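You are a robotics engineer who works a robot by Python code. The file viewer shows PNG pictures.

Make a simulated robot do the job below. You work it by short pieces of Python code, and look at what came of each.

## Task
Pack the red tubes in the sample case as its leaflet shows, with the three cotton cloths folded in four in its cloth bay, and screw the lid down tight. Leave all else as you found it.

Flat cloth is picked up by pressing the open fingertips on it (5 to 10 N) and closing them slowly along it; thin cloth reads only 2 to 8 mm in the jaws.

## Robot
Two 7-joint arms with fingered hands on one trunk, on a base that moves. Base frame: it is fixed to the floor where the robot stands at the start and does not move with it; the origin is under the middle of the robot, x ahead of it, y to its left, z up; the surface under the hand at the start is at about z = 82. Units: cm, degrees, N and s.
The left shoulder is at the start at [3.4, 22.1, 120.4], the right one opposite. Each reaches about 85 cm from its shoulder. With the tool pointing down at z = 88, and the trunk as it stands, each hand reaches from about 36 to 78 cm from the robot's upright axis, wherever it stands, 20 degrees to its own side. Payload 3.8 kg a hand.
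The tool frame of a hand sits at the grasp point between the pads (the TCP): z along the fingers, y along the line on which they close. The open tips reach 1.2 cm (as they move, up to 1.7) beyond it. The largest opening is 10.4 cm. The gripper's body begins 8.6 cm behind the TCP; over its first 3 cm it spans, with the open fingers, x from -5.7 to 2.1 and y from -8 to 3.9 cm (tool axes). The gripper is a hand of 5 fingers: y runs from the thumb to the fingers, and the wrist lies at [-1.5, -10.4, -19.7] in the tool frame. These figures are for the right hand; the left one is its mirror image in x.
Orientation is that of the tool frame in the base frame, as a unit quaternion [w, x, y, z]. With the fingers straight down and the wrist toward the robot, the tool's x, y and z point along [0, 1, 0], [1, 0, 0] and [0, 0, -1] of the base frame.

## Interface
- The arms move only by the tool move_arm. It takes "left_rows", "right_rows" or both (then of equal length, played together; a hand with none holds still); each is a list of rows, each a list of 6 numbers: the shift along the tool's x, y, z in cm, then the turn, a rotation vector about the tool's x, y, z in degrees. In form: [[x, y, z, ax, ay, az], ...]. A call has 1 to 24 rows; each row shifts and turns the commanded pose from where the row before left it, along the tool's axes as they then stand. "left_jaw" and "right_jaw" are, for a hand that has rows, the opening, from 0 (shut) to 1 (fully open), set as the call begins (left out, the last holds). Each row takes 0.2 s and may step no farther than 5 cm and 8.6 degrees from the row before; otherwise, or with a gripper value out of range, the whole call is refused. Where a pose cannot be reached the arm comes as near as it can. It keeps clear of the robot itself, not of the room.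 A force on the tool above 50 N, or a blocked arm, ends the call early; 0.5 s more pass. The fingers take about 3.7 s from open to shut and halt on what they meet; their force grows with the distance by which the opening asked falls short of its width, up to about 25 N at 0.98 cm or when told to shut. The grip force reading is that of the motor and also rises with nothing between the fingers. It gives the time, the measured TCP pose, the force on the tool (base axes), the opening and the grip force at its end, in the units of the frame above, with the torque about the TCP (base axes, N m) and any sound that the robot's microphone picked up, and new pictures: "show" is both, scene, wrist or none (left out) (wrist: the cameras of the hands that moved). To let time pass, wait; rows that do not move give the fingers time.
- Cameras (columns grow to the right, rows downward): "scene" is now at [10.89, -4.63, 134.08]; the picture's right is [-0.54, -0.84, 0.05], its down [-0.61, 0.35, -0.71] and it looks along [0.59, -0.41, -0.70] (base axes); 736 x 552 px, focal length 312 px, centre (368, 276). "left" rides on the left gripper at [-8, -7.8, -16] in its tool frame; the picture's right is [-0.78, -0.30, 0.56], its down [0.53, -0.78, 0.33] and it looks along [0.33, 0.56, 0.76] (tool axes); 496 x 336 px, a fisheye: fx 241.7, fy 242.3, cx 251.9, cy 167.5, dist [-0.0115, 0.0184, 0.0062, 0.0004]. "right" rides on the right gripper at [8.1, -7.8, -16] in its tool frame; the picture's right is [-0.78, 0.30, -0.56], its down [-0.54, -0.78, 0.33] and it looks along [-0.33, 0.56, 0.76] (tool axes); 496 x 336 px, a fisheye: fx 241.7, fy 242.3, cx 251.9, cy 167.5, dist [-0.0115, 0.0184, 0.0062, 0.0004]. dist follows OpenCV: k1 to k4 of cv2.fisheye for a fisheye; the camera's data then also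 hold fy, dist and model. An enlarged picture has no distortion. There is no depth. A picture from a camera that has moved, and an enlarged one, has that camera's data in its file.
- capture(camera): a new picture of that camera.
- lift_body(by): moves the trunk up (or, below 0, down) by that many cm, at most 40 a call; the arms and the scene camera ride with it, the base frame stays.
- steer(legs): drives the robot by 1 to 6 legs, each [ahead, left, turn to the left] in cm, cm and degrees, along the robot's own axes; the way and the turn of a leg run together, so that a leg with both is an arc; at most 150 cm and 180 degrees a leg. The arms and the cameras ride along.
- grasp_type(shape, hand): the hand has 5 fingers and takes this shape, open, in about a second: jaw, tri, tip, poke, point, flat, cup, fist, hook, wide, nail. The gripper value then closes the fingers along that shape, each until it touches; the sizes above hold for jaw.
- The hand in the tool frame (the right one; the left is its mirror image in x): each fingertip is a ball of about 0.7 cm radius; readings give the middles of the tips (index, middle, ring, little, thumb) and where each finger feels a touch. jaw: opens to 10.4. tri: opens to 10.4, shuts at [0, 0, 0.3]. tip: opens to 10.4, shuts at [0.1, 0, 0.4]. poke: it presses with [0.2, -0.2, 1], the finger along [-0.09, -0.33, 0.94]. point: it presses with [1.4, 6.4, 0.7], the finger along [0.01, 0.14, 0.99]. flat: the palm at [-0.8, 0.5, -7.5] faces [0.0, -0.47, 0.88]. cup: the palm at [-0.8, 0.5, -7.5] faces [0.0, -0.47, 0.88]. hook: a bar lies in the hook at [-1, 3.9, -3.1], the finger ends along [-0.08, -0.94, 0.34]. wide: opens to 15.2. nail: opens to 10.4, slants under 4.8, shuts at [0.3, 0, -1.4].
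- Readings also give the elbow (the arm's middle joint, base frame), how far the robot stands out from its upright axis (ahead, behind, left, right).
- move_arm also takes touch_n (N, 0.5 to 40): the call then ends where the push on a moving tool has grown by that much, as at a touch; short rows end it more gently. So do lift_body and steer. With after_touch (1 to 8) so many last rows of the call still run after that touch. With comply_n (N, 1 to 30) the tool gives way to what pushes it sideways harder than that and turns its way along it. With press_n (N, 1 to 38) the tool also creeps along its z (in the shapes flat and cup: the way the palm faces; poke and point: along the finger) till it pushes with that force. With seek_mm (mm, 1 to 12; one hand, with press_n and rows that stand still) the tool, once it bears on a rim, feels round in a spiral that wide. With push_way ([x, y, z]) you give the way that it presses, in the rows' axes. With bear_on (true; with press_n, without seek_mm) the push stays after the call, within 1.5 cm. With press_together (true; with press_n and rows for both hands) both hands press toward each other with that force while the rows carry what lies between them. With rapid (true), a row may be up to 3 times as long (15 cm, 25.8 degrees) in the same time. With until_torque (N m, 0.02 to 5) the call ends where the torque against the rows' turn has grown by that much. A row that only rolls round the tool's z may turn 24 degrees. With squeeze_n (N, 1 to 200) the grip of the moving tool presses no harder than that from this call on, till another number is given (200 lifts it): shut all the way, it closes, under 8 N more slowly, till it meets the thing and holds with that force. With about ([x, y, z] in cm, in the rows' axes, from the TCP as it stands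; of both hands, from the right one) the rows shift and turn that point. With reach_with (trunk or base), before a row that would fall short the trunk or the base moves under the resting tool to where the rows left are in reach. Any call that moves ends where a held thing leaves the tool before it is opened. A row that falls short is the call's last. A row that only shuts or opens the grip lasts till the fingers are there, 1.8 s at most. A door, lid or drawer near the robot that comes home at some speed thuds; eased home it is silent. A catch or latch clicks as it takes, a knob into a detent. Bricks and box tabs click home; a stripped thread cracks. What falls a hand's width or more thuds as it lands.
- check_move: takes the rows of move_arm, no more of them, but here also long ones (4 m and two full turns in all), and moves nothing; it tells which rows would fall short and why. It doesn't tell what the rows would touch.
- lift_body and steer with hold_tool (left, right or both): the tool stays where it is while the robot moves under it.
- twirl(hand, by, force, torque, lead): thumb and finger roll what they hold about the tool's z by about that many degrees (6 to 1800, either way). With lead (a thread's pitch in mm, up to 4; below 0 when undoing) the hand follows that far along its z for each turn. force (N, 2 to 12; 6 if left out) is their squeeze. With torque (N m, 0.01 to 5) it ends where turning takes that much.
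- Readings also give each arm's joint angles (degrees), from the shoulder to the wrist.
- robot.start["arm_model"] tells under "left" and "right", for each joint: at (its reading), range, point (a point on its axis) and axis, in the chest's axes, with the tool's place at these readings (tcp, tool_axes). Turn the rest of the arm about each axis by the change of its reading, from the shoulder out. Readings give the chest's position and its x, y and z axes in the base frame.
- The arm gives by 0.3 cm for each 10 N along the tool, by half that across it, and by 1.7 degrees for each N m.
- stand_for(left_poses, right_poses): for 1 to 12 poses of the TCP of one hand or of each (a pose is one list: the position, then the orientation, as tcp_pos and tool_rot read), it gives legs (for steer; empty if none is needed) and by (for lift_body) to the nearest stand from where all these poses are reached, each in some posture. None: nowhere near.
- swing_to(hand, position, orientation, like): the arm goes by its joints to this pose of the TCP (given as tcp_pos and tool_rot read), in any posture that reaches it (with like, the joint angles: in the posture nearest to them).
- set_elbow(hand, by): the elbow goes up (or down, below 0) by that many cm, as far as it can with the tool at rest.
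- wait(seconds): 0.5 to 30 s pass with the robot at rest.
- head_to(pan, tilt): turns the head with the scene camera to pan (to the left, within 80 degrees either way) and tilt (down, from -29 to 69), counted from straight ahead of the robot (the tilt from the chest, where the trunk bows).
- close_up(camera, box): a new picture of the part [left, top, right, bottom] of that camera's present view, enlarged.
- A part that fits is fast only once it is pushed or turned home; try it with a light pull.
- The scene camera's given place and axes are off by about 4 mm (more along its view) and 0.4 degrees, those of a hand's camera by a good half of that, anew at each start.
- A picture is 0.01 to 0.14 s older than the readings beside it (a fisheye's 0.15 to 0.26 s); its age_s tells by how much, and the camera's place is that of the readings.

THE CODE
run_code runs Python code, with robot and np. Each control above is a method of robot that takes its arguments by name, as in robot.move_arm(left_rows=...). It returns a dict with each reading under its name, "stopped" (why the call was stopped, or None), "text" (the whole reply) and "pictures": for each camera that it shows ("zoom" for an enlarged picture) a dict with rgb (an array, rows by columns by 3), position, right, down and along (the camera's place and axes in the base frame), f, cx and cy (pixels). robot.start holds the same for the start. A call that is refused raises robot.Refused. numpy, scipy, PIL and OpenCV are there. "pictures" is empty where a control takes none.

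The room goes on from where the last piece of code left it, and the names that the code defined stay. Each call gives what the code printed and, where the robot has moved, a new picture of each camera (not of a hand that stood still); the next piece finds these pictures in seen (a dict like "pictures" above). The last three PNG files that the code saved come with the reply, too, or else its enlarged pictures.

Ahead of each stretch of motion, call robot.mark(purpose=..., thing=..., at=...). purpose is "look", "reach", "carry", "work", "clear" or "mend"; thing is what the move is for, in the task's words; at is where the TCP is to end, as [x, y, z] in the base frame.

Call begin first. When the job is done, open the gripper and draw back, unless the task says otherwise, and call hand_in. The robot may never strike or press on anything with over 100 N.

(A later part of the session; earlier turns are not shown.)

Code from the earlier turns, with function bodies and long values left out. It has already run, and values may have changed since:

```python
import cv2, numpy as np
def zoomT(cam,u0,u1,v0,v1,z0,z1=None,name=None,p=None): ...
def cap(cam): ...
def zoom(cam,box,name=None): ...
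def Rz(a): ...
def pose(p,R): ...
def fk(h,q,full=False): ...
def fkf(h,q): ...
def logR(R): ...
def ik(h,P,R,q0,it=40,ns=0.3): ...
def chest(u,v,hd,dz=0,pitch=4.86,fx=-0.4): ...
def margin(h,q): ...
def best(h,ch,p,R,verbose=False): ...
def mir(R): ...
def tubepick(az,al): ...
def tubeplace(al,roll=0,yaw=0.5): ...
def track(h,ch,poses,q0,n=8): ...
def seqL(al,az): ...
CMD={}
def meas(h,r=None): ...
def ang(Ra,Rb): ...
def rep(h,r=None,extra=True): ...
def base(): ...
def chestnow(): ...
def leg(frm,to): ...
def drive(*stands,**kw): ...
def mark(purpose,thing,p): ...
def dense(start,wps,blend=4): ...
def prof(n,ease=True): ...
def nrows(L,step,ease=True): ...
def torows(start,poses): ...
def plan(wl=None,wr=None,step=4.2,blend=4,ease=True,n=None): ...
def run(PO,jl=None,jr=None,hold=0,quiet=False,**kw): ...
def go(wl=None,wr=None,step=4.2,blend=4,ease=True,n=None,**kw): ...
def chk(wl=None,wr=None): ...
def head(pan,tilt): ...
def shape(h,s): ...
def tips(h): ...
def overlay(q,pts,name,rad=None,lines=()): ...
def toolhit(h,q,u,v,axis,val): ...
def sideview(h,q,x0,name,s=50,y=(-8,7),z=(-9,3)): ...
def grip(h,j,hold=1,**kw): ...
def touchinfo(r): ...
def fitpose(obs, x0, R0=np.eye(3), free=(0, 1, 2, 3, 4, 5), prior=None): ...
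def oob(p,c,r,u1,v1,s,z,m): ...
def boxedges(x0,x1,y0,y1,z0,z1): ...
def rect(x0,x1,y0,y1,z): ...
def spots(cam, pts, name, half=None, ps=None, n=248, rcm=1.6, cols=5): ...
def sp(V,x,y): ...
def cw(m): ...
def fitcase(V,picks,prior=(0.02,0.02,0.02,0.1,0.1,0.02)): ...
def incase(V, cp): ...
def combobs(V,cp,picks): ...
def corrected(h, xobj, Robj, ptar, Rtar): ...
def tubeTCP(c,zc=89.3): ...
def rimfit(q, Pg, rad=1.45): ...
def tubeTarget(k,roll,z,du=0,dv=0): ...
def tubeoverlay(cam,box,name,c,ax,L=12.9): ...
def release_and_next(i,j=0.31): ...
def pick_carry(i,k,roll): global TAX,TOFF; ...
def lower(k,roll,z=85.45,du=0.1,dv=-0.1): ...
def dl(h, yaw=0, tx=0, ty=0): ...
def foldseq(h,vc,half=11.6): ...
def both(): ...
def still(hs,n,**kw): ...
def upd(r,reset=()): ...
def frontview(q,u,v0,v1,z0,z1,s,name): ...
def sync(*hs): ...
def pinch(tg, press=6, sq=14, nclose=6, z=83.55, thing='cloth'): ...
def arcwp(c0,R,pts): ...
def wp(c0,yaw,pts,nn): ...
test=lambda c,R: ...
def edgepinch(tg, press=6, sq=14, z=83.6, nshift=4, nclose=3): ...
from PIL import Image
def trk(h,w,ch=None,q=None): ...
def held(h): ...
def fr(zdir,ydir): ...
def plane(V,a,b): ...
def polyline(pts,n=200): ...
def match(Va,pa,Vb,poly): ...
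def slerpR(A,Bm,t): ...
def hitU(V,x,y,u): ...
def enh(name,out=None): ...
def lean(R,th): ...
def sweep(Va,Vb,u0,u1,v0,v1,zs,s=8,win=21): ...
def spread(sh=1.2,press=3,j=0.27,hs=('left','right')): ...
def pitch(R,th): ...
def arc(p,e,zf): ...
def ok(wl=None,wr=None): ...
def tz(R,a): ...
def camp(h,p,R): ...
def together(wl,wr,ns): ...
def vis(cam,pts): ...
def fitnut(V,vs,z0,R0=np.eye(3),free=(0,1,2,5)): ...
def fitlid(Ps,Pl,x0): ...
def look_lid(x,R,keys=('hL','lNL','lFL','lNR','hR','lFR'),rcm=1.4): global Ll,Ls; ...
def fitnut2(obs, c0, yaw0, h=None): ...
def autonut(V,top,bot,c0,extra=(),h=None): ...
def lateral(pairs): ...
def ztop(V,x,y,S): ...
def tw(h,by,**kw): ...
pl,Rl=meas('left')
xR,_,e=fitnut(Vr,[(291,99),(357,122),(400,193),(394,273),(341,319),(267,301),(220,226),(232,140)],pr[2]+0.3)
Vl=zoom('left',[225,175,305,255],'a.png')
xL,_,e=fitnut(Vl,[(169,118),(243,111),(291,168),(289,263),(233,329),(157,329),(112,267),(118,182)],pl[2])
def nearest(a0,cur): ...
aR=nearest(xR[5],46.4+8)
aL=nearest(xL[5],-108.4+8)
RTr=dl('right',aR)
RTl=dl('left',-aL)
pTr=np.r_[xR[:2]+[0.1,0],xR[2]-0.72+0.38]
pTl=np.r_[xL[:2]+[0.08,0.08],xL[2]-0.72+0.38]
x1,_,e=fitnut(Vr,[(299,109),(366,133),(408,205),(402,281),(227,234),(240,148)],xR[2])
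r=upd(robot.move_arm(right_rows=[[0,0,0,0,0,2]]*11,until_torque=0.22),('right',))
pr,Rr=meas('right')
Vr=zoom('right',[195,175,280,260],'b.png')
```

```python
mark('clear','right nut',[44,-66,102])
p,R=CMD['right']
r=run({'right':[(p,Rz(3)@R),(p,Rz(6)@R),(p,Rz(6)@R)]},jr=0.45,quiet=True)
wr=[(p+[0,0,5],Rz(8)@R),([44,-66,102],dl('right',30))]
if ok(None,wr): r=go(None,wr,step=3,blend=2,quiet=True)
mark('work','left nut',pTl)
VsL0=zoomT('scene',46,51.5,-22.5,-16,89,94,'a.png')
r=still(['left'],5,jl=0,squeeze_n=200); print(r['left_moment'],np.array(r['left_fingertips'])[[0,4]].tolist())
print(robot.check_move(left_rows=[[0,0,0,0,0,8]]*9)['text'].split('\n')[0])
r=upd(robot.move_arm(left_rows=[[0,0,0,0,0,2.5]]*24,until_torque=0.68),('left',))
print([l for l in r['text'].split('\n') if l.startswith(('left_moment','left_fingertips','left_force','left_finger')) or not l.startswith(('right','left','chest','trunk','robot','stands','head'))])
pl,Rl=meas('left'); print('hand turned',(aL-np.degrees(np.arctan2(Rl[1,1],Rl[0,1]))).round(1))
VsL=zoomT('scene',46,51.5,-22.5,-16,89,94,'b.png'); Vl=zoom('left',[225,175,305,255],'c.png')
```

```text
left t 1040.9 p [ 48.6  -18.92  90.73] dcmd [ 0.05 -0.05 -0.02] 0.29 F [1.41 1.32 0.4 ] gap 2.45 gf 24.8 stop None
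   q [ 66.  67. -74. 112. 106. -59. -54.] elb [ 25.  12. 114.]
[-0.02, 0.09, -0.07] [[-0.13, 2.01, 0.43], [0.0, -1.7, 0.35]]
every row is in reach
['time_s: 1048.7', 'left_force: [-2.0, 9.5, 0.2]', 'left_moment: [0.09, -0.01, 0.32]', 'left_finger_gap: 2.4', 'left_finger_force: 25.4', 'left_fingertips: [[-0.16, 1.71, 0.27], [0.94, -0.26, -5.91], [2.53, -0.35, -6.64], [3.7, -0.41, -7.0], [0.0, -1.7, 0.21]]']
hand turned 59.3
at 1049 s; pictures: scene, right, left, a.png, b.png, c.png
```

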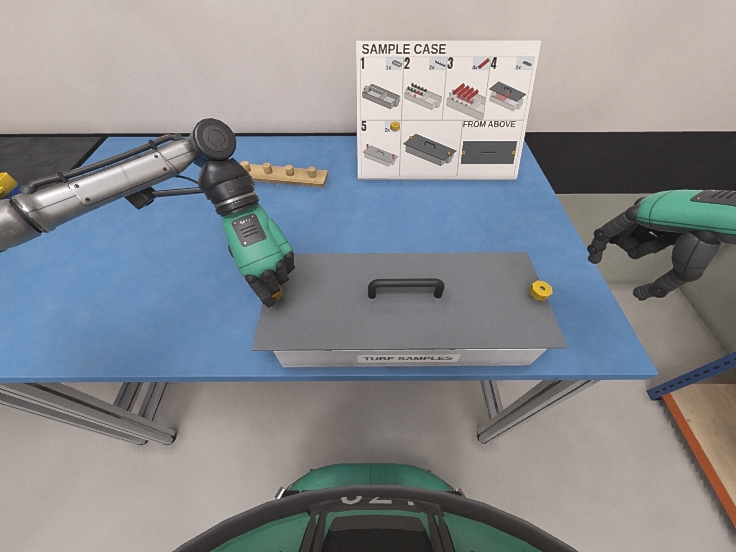

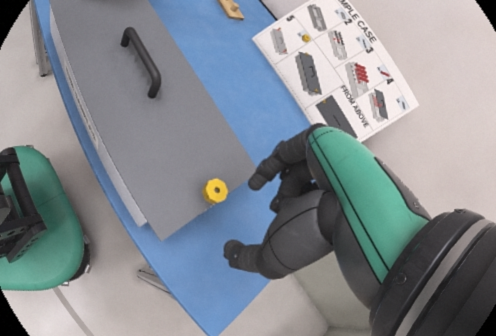

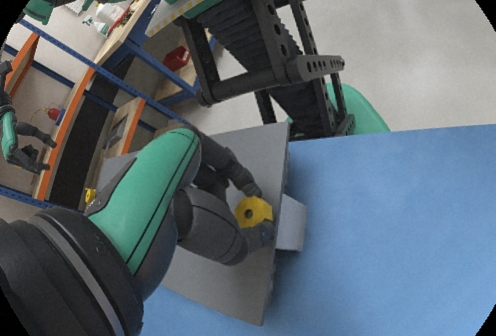

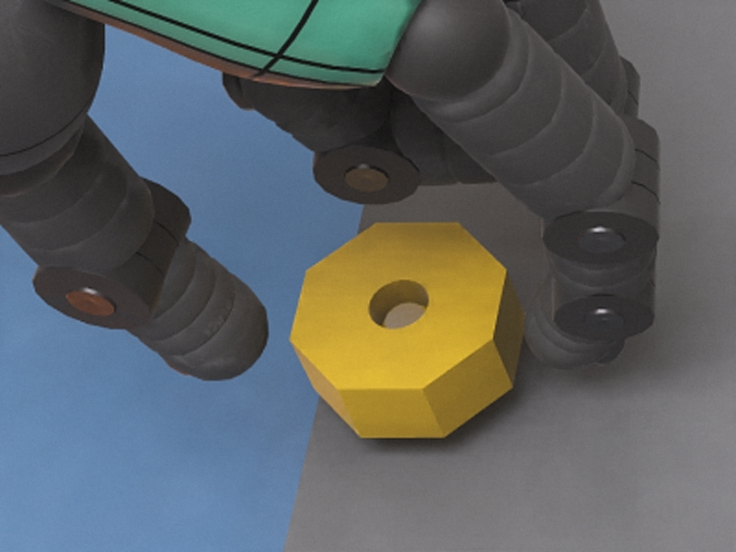

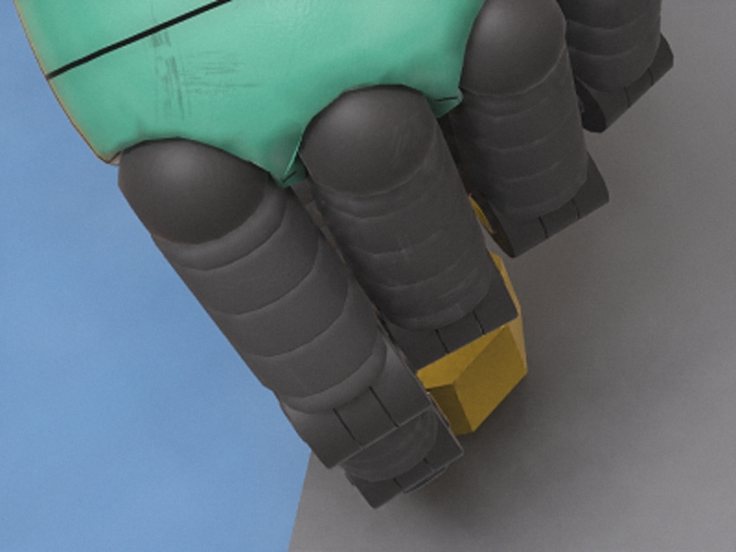

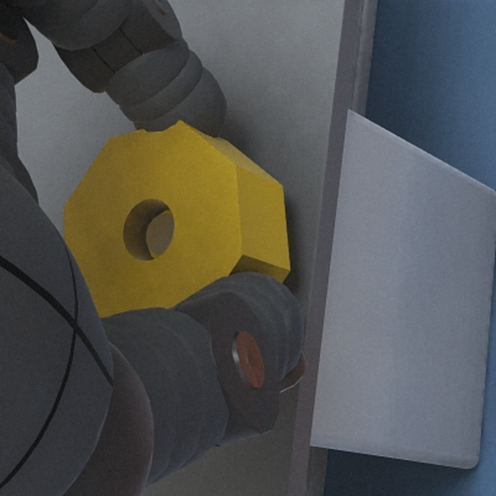

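```python
mark('mend','left nut',pTl)
sync('left'); p,R=CMD['left']
r=still(['left'],3,jl=0.42,quiet=True)
wl=[(p+[0,0,0.05],dl('left',85))]
if ok(wl): r=go(wl,step=4,hold=2)
Vl=zoom('left',[220,170,305,255],'a.png'); VsL=zoomT('scene',46,51.5,-22.5,-16,89,94,'b.png'); Vr=zoomT('right',47,52,-66,-61,89,92,'c.png')
```

```text
left t 1053.4 p [ 48.65 -19.    90.88] dcmd [ 0.26 -0.55  0.14] 0.67 F [ 0.3 -0.2  0.1] gap 4.4 gf 0.0 stop None
   q [ 64.  68. -72. 114. 103. -58. -50.] elb [ 24.  13. 114.]
at 1053 s; pictures: scene, left, a.png, b.png, c.png
```

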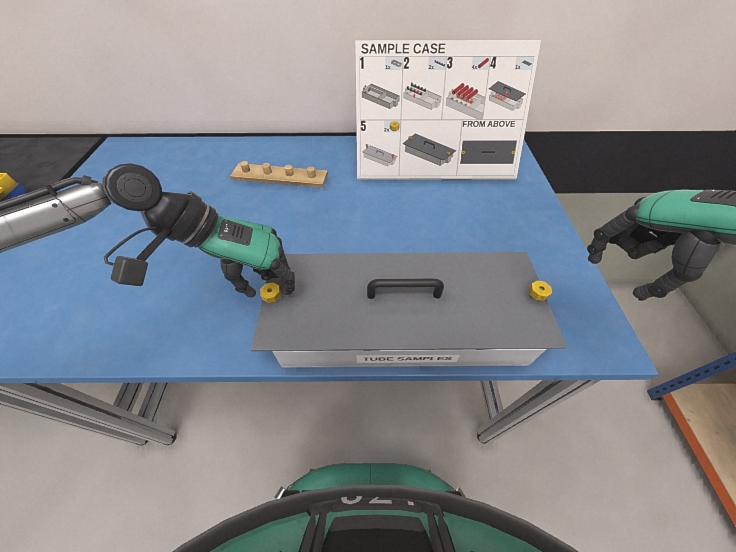

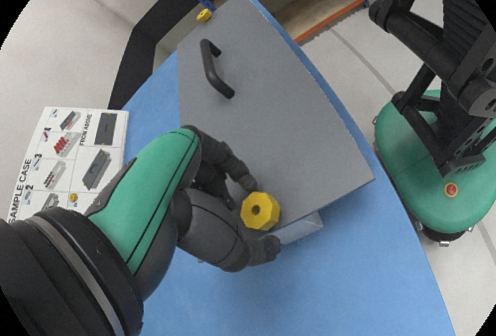

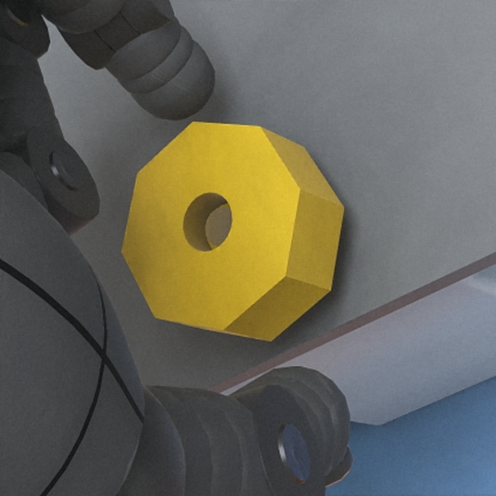

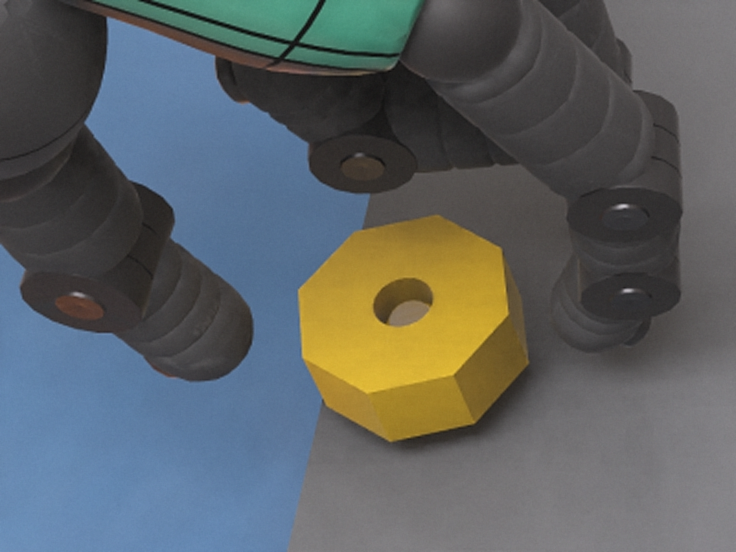

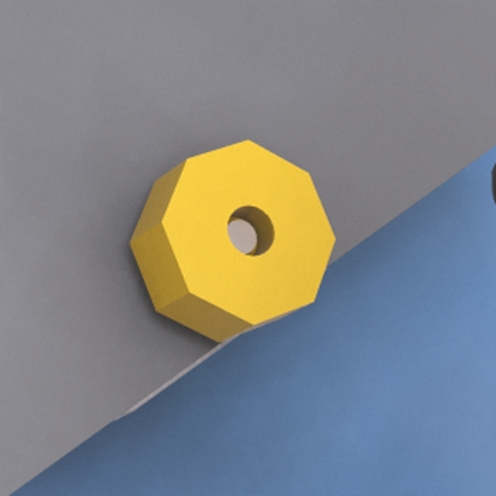

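```python
sync('left'); pl,Rl=meas('left')
xL2,_,e=fitnut(Vl,[(193,121),(260,125),(300,189),(286,277),(223,331),(155,318),(122,251),(136,174)],pl[2]+0.2); print('left nut',xL2.round(2),round(e,3),'turned',((xL[5]-xL2[5])%45).round(1))
aL=nearest(xL2[5],-75); print(aL)
RTl=dl('left',-aL); pTl=np.r_[xL2[:2],xL2[2]-0.72+0.38]
r=go([(pTl,RTl)],n=3,jl=0.37,quiet=True)
r=still(['left'],5,jl=0,squeeze_n=200); m0=r['left_moment'][2]; print(r['left_moment'],np.array(r['left_fingertips'])[[0,4]].tolist())
r=upd(robot.move_arm(left_rows=[[0,0,0,0,0,2.5]]*14,until_torque=0.6),('left',))
print([l for l in r['text'].split('\n') if l.startswith(('left_moment','left_fingertips','left_force','left_finger')) or not l.startswith(('right','left','chest','trunk','robot','stands','head'))])
pl,Rl=meas('left'); print('hand turned',(aL-np.degrees(np.arctan2(Rl[1,1],Rl[0,1]))).round(1))
VsL=zoomT('scene',46,51.5,-22.5,-16,89,94,'b.png'); Vl=zoom('left',[225,175,305,255],'c.png')
```

```text
left nut [ 48.46 -19.    91.19   0.     0.    -7.25] 0.024 turned 30.5
-74.74732675988133
left t 1056.7 p [ 48.42 -19.01  90.78] dcmd [-0.04 -0.01 -0.07] 0.1 F [-0.22 -1.06  0.2 ] gap 2.33 gf 25.0 stop None
   q [ 63.  71. -73. 119.  96. -52. -37.] elb [ 23.  13. 115.]
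[0.02, 0.04, -0.09] [[0.07, 2.0, 0.37], [0.0, -1.7, 0.34]]
['time_s: 1060.1', 'left_force: [1.9, -2.1, 0.1]', 'left_moment: [-0.01, 0.01, 0.48]', 'left_finger_gap: 2.3', 'left_finger_force: 24.5', 'left_fingertips: [[-0.08, 2.08, 0.43], [0.77, -0.37, -5.86], [2.53, -0.37, -6.55], [3.77, -0.59, -7.23], [-0.6, -1.67, 0.18]]', 'stopped in row 10 (left hand): the torque grew by the amount asked; the commanded pose is now the measured one']
hand turned 20.5
at 1060 s; pictures: scene, left, b.png, c.png
```

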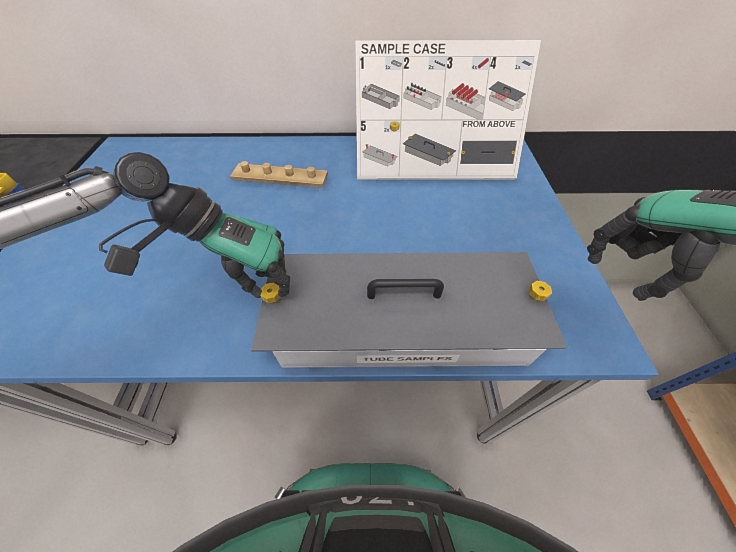

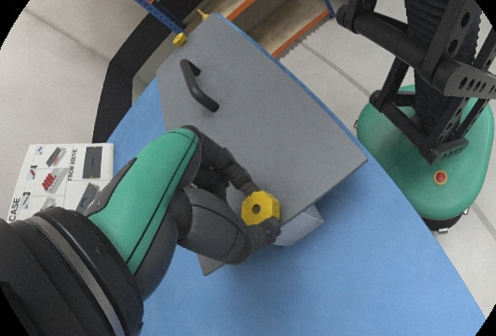

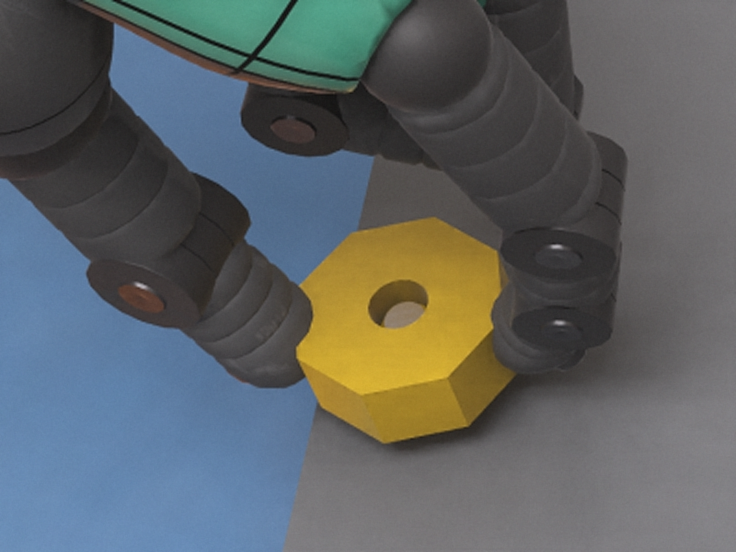

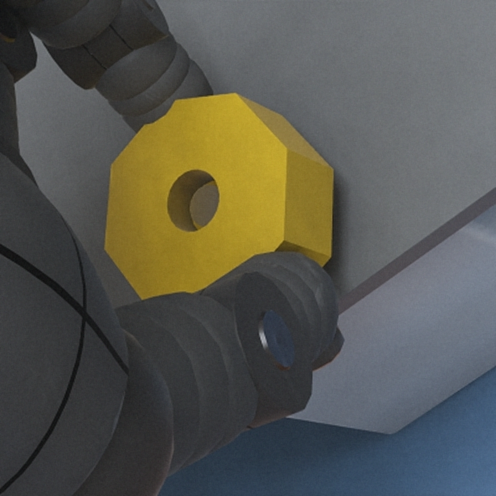

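```python
mark('clear','left nut',[44,-8,102])
p,R=CMD['left']
r=run({'left':[(p,Rz(4)@R),(p,Rz(8)@R),(p,Rz(8)@R)]},jl=0.45,quiet=True)
wl=[(p+[0,0,5],Rz(12)@R),([44,-6,102],dl('left',45))]
if ok(wl): r=go(wl,step=3,blend=2,hold=1)
V=cap('scene'); Image.fromarray(V['rgb']).resize((1472,1104)).save('a.png')
zoomT('scene',37,60,-68,-15,82,93,'b.png')
a=zoomT('left',38,60,-24,-16,84,92); b=zoomT('right',38,60,-67,-58,84,92)
Image.fromarray(np.hstack([a['rgb'],b['rgb']])).save('c.png')
```

```text
left t 1064.5 p [ 44.01  -5.83 101.91] dcmd [ 0.01  0.17 -0.09] 0.97 F [ 0.67 -0.06  0.1 ] gap 4.62 gf 0.1 stop None
   q [ 72. 106. -68. 133. 109. -51. -24.] elb [  7.  15. 124.]
at 1065 s; pictures: scene, left, a.png, b.png, c.png
```

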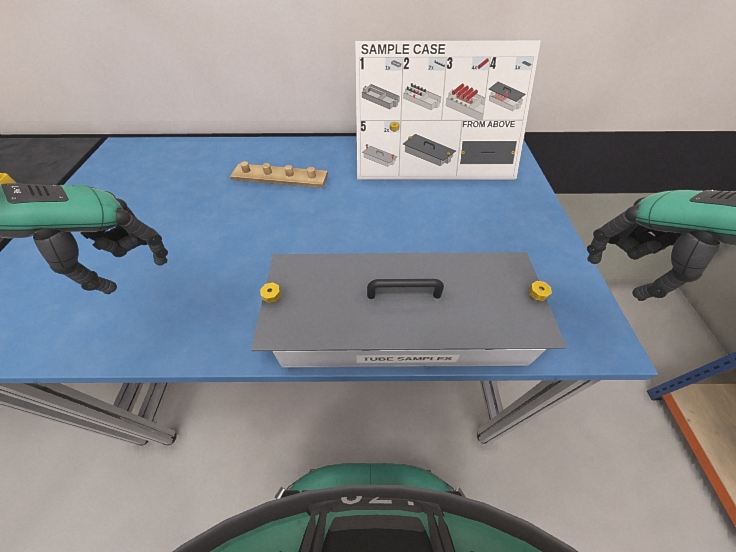

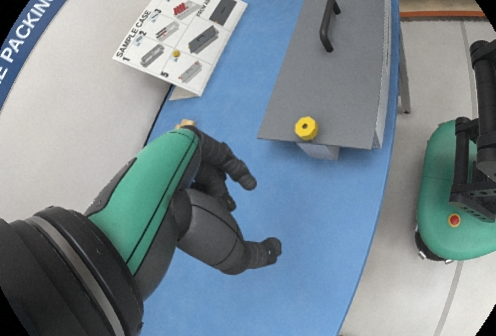

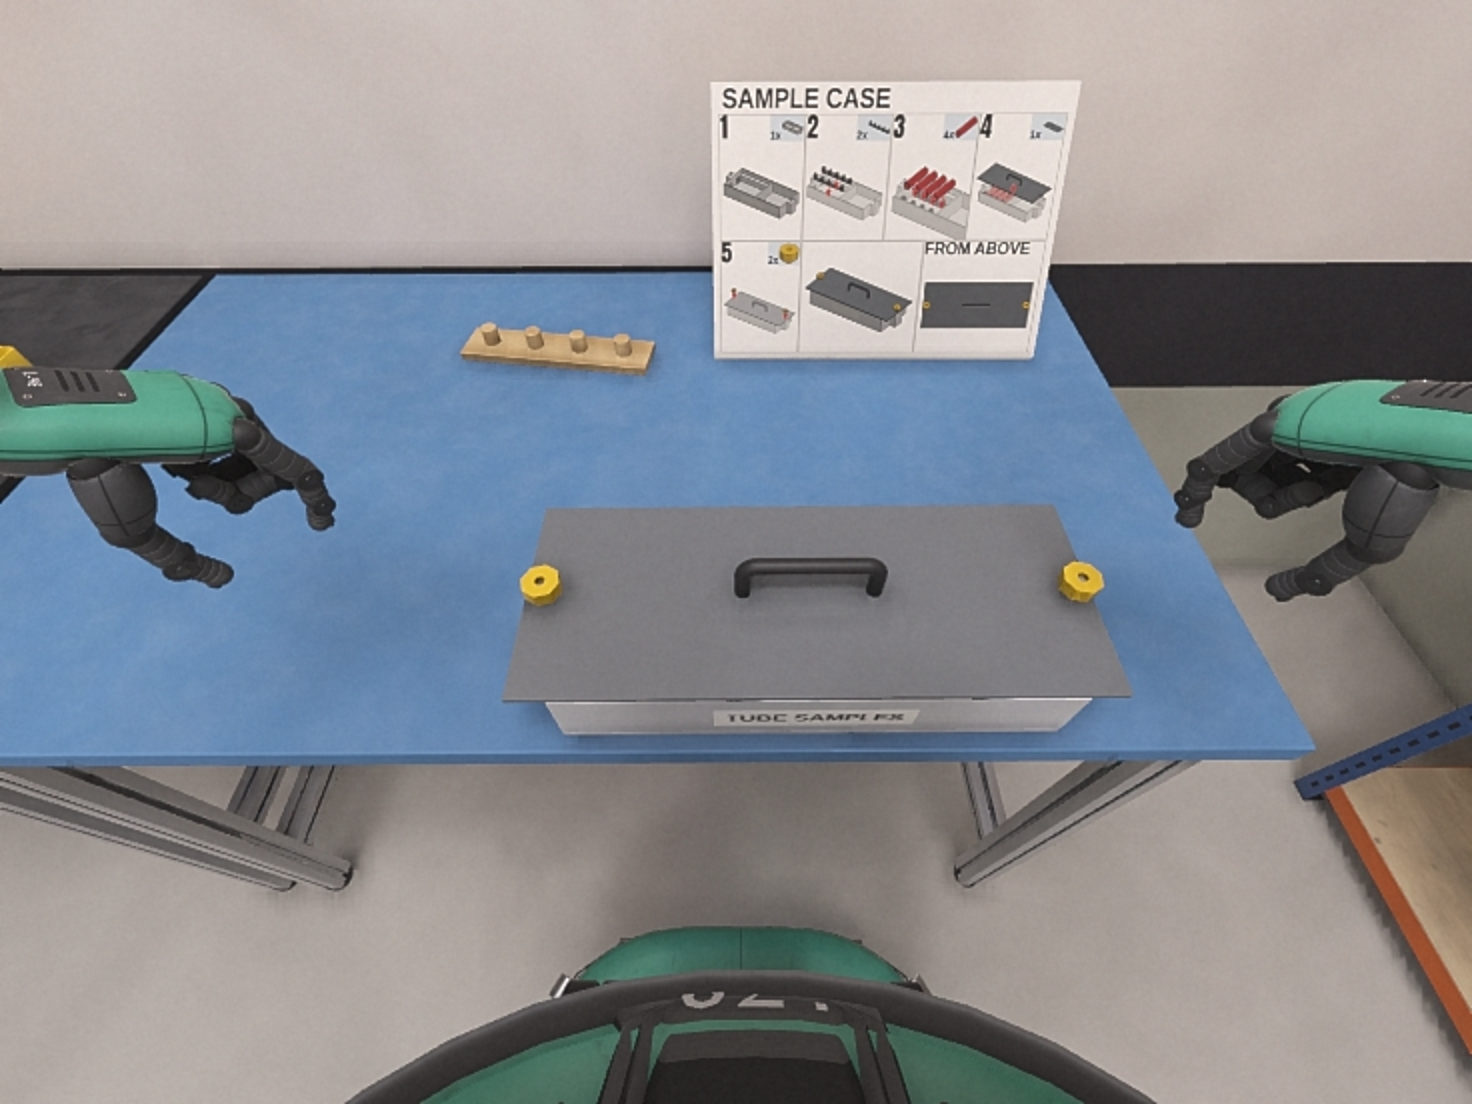

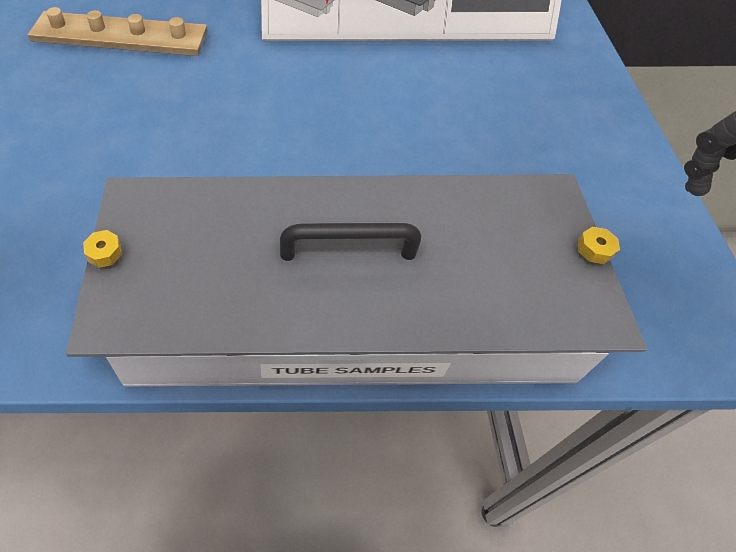

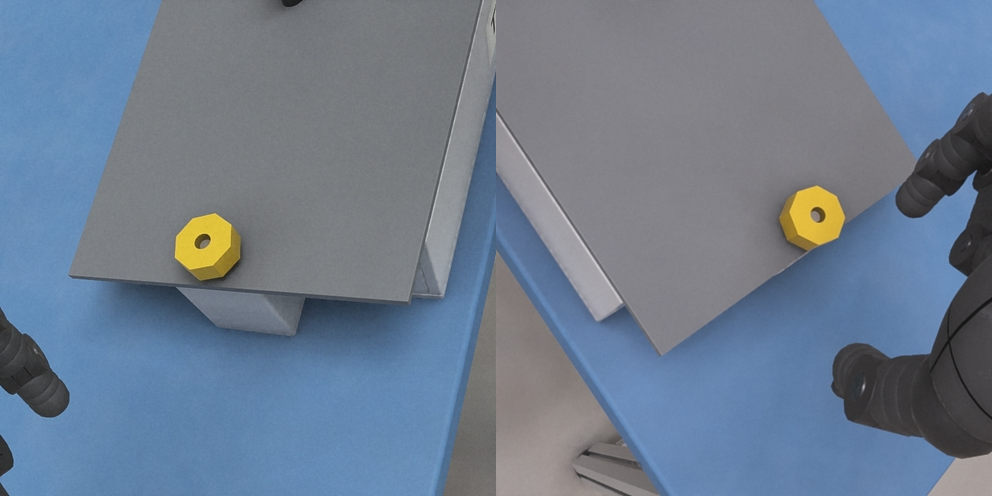

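Request:
hand_in()

```text
Handed in.
```

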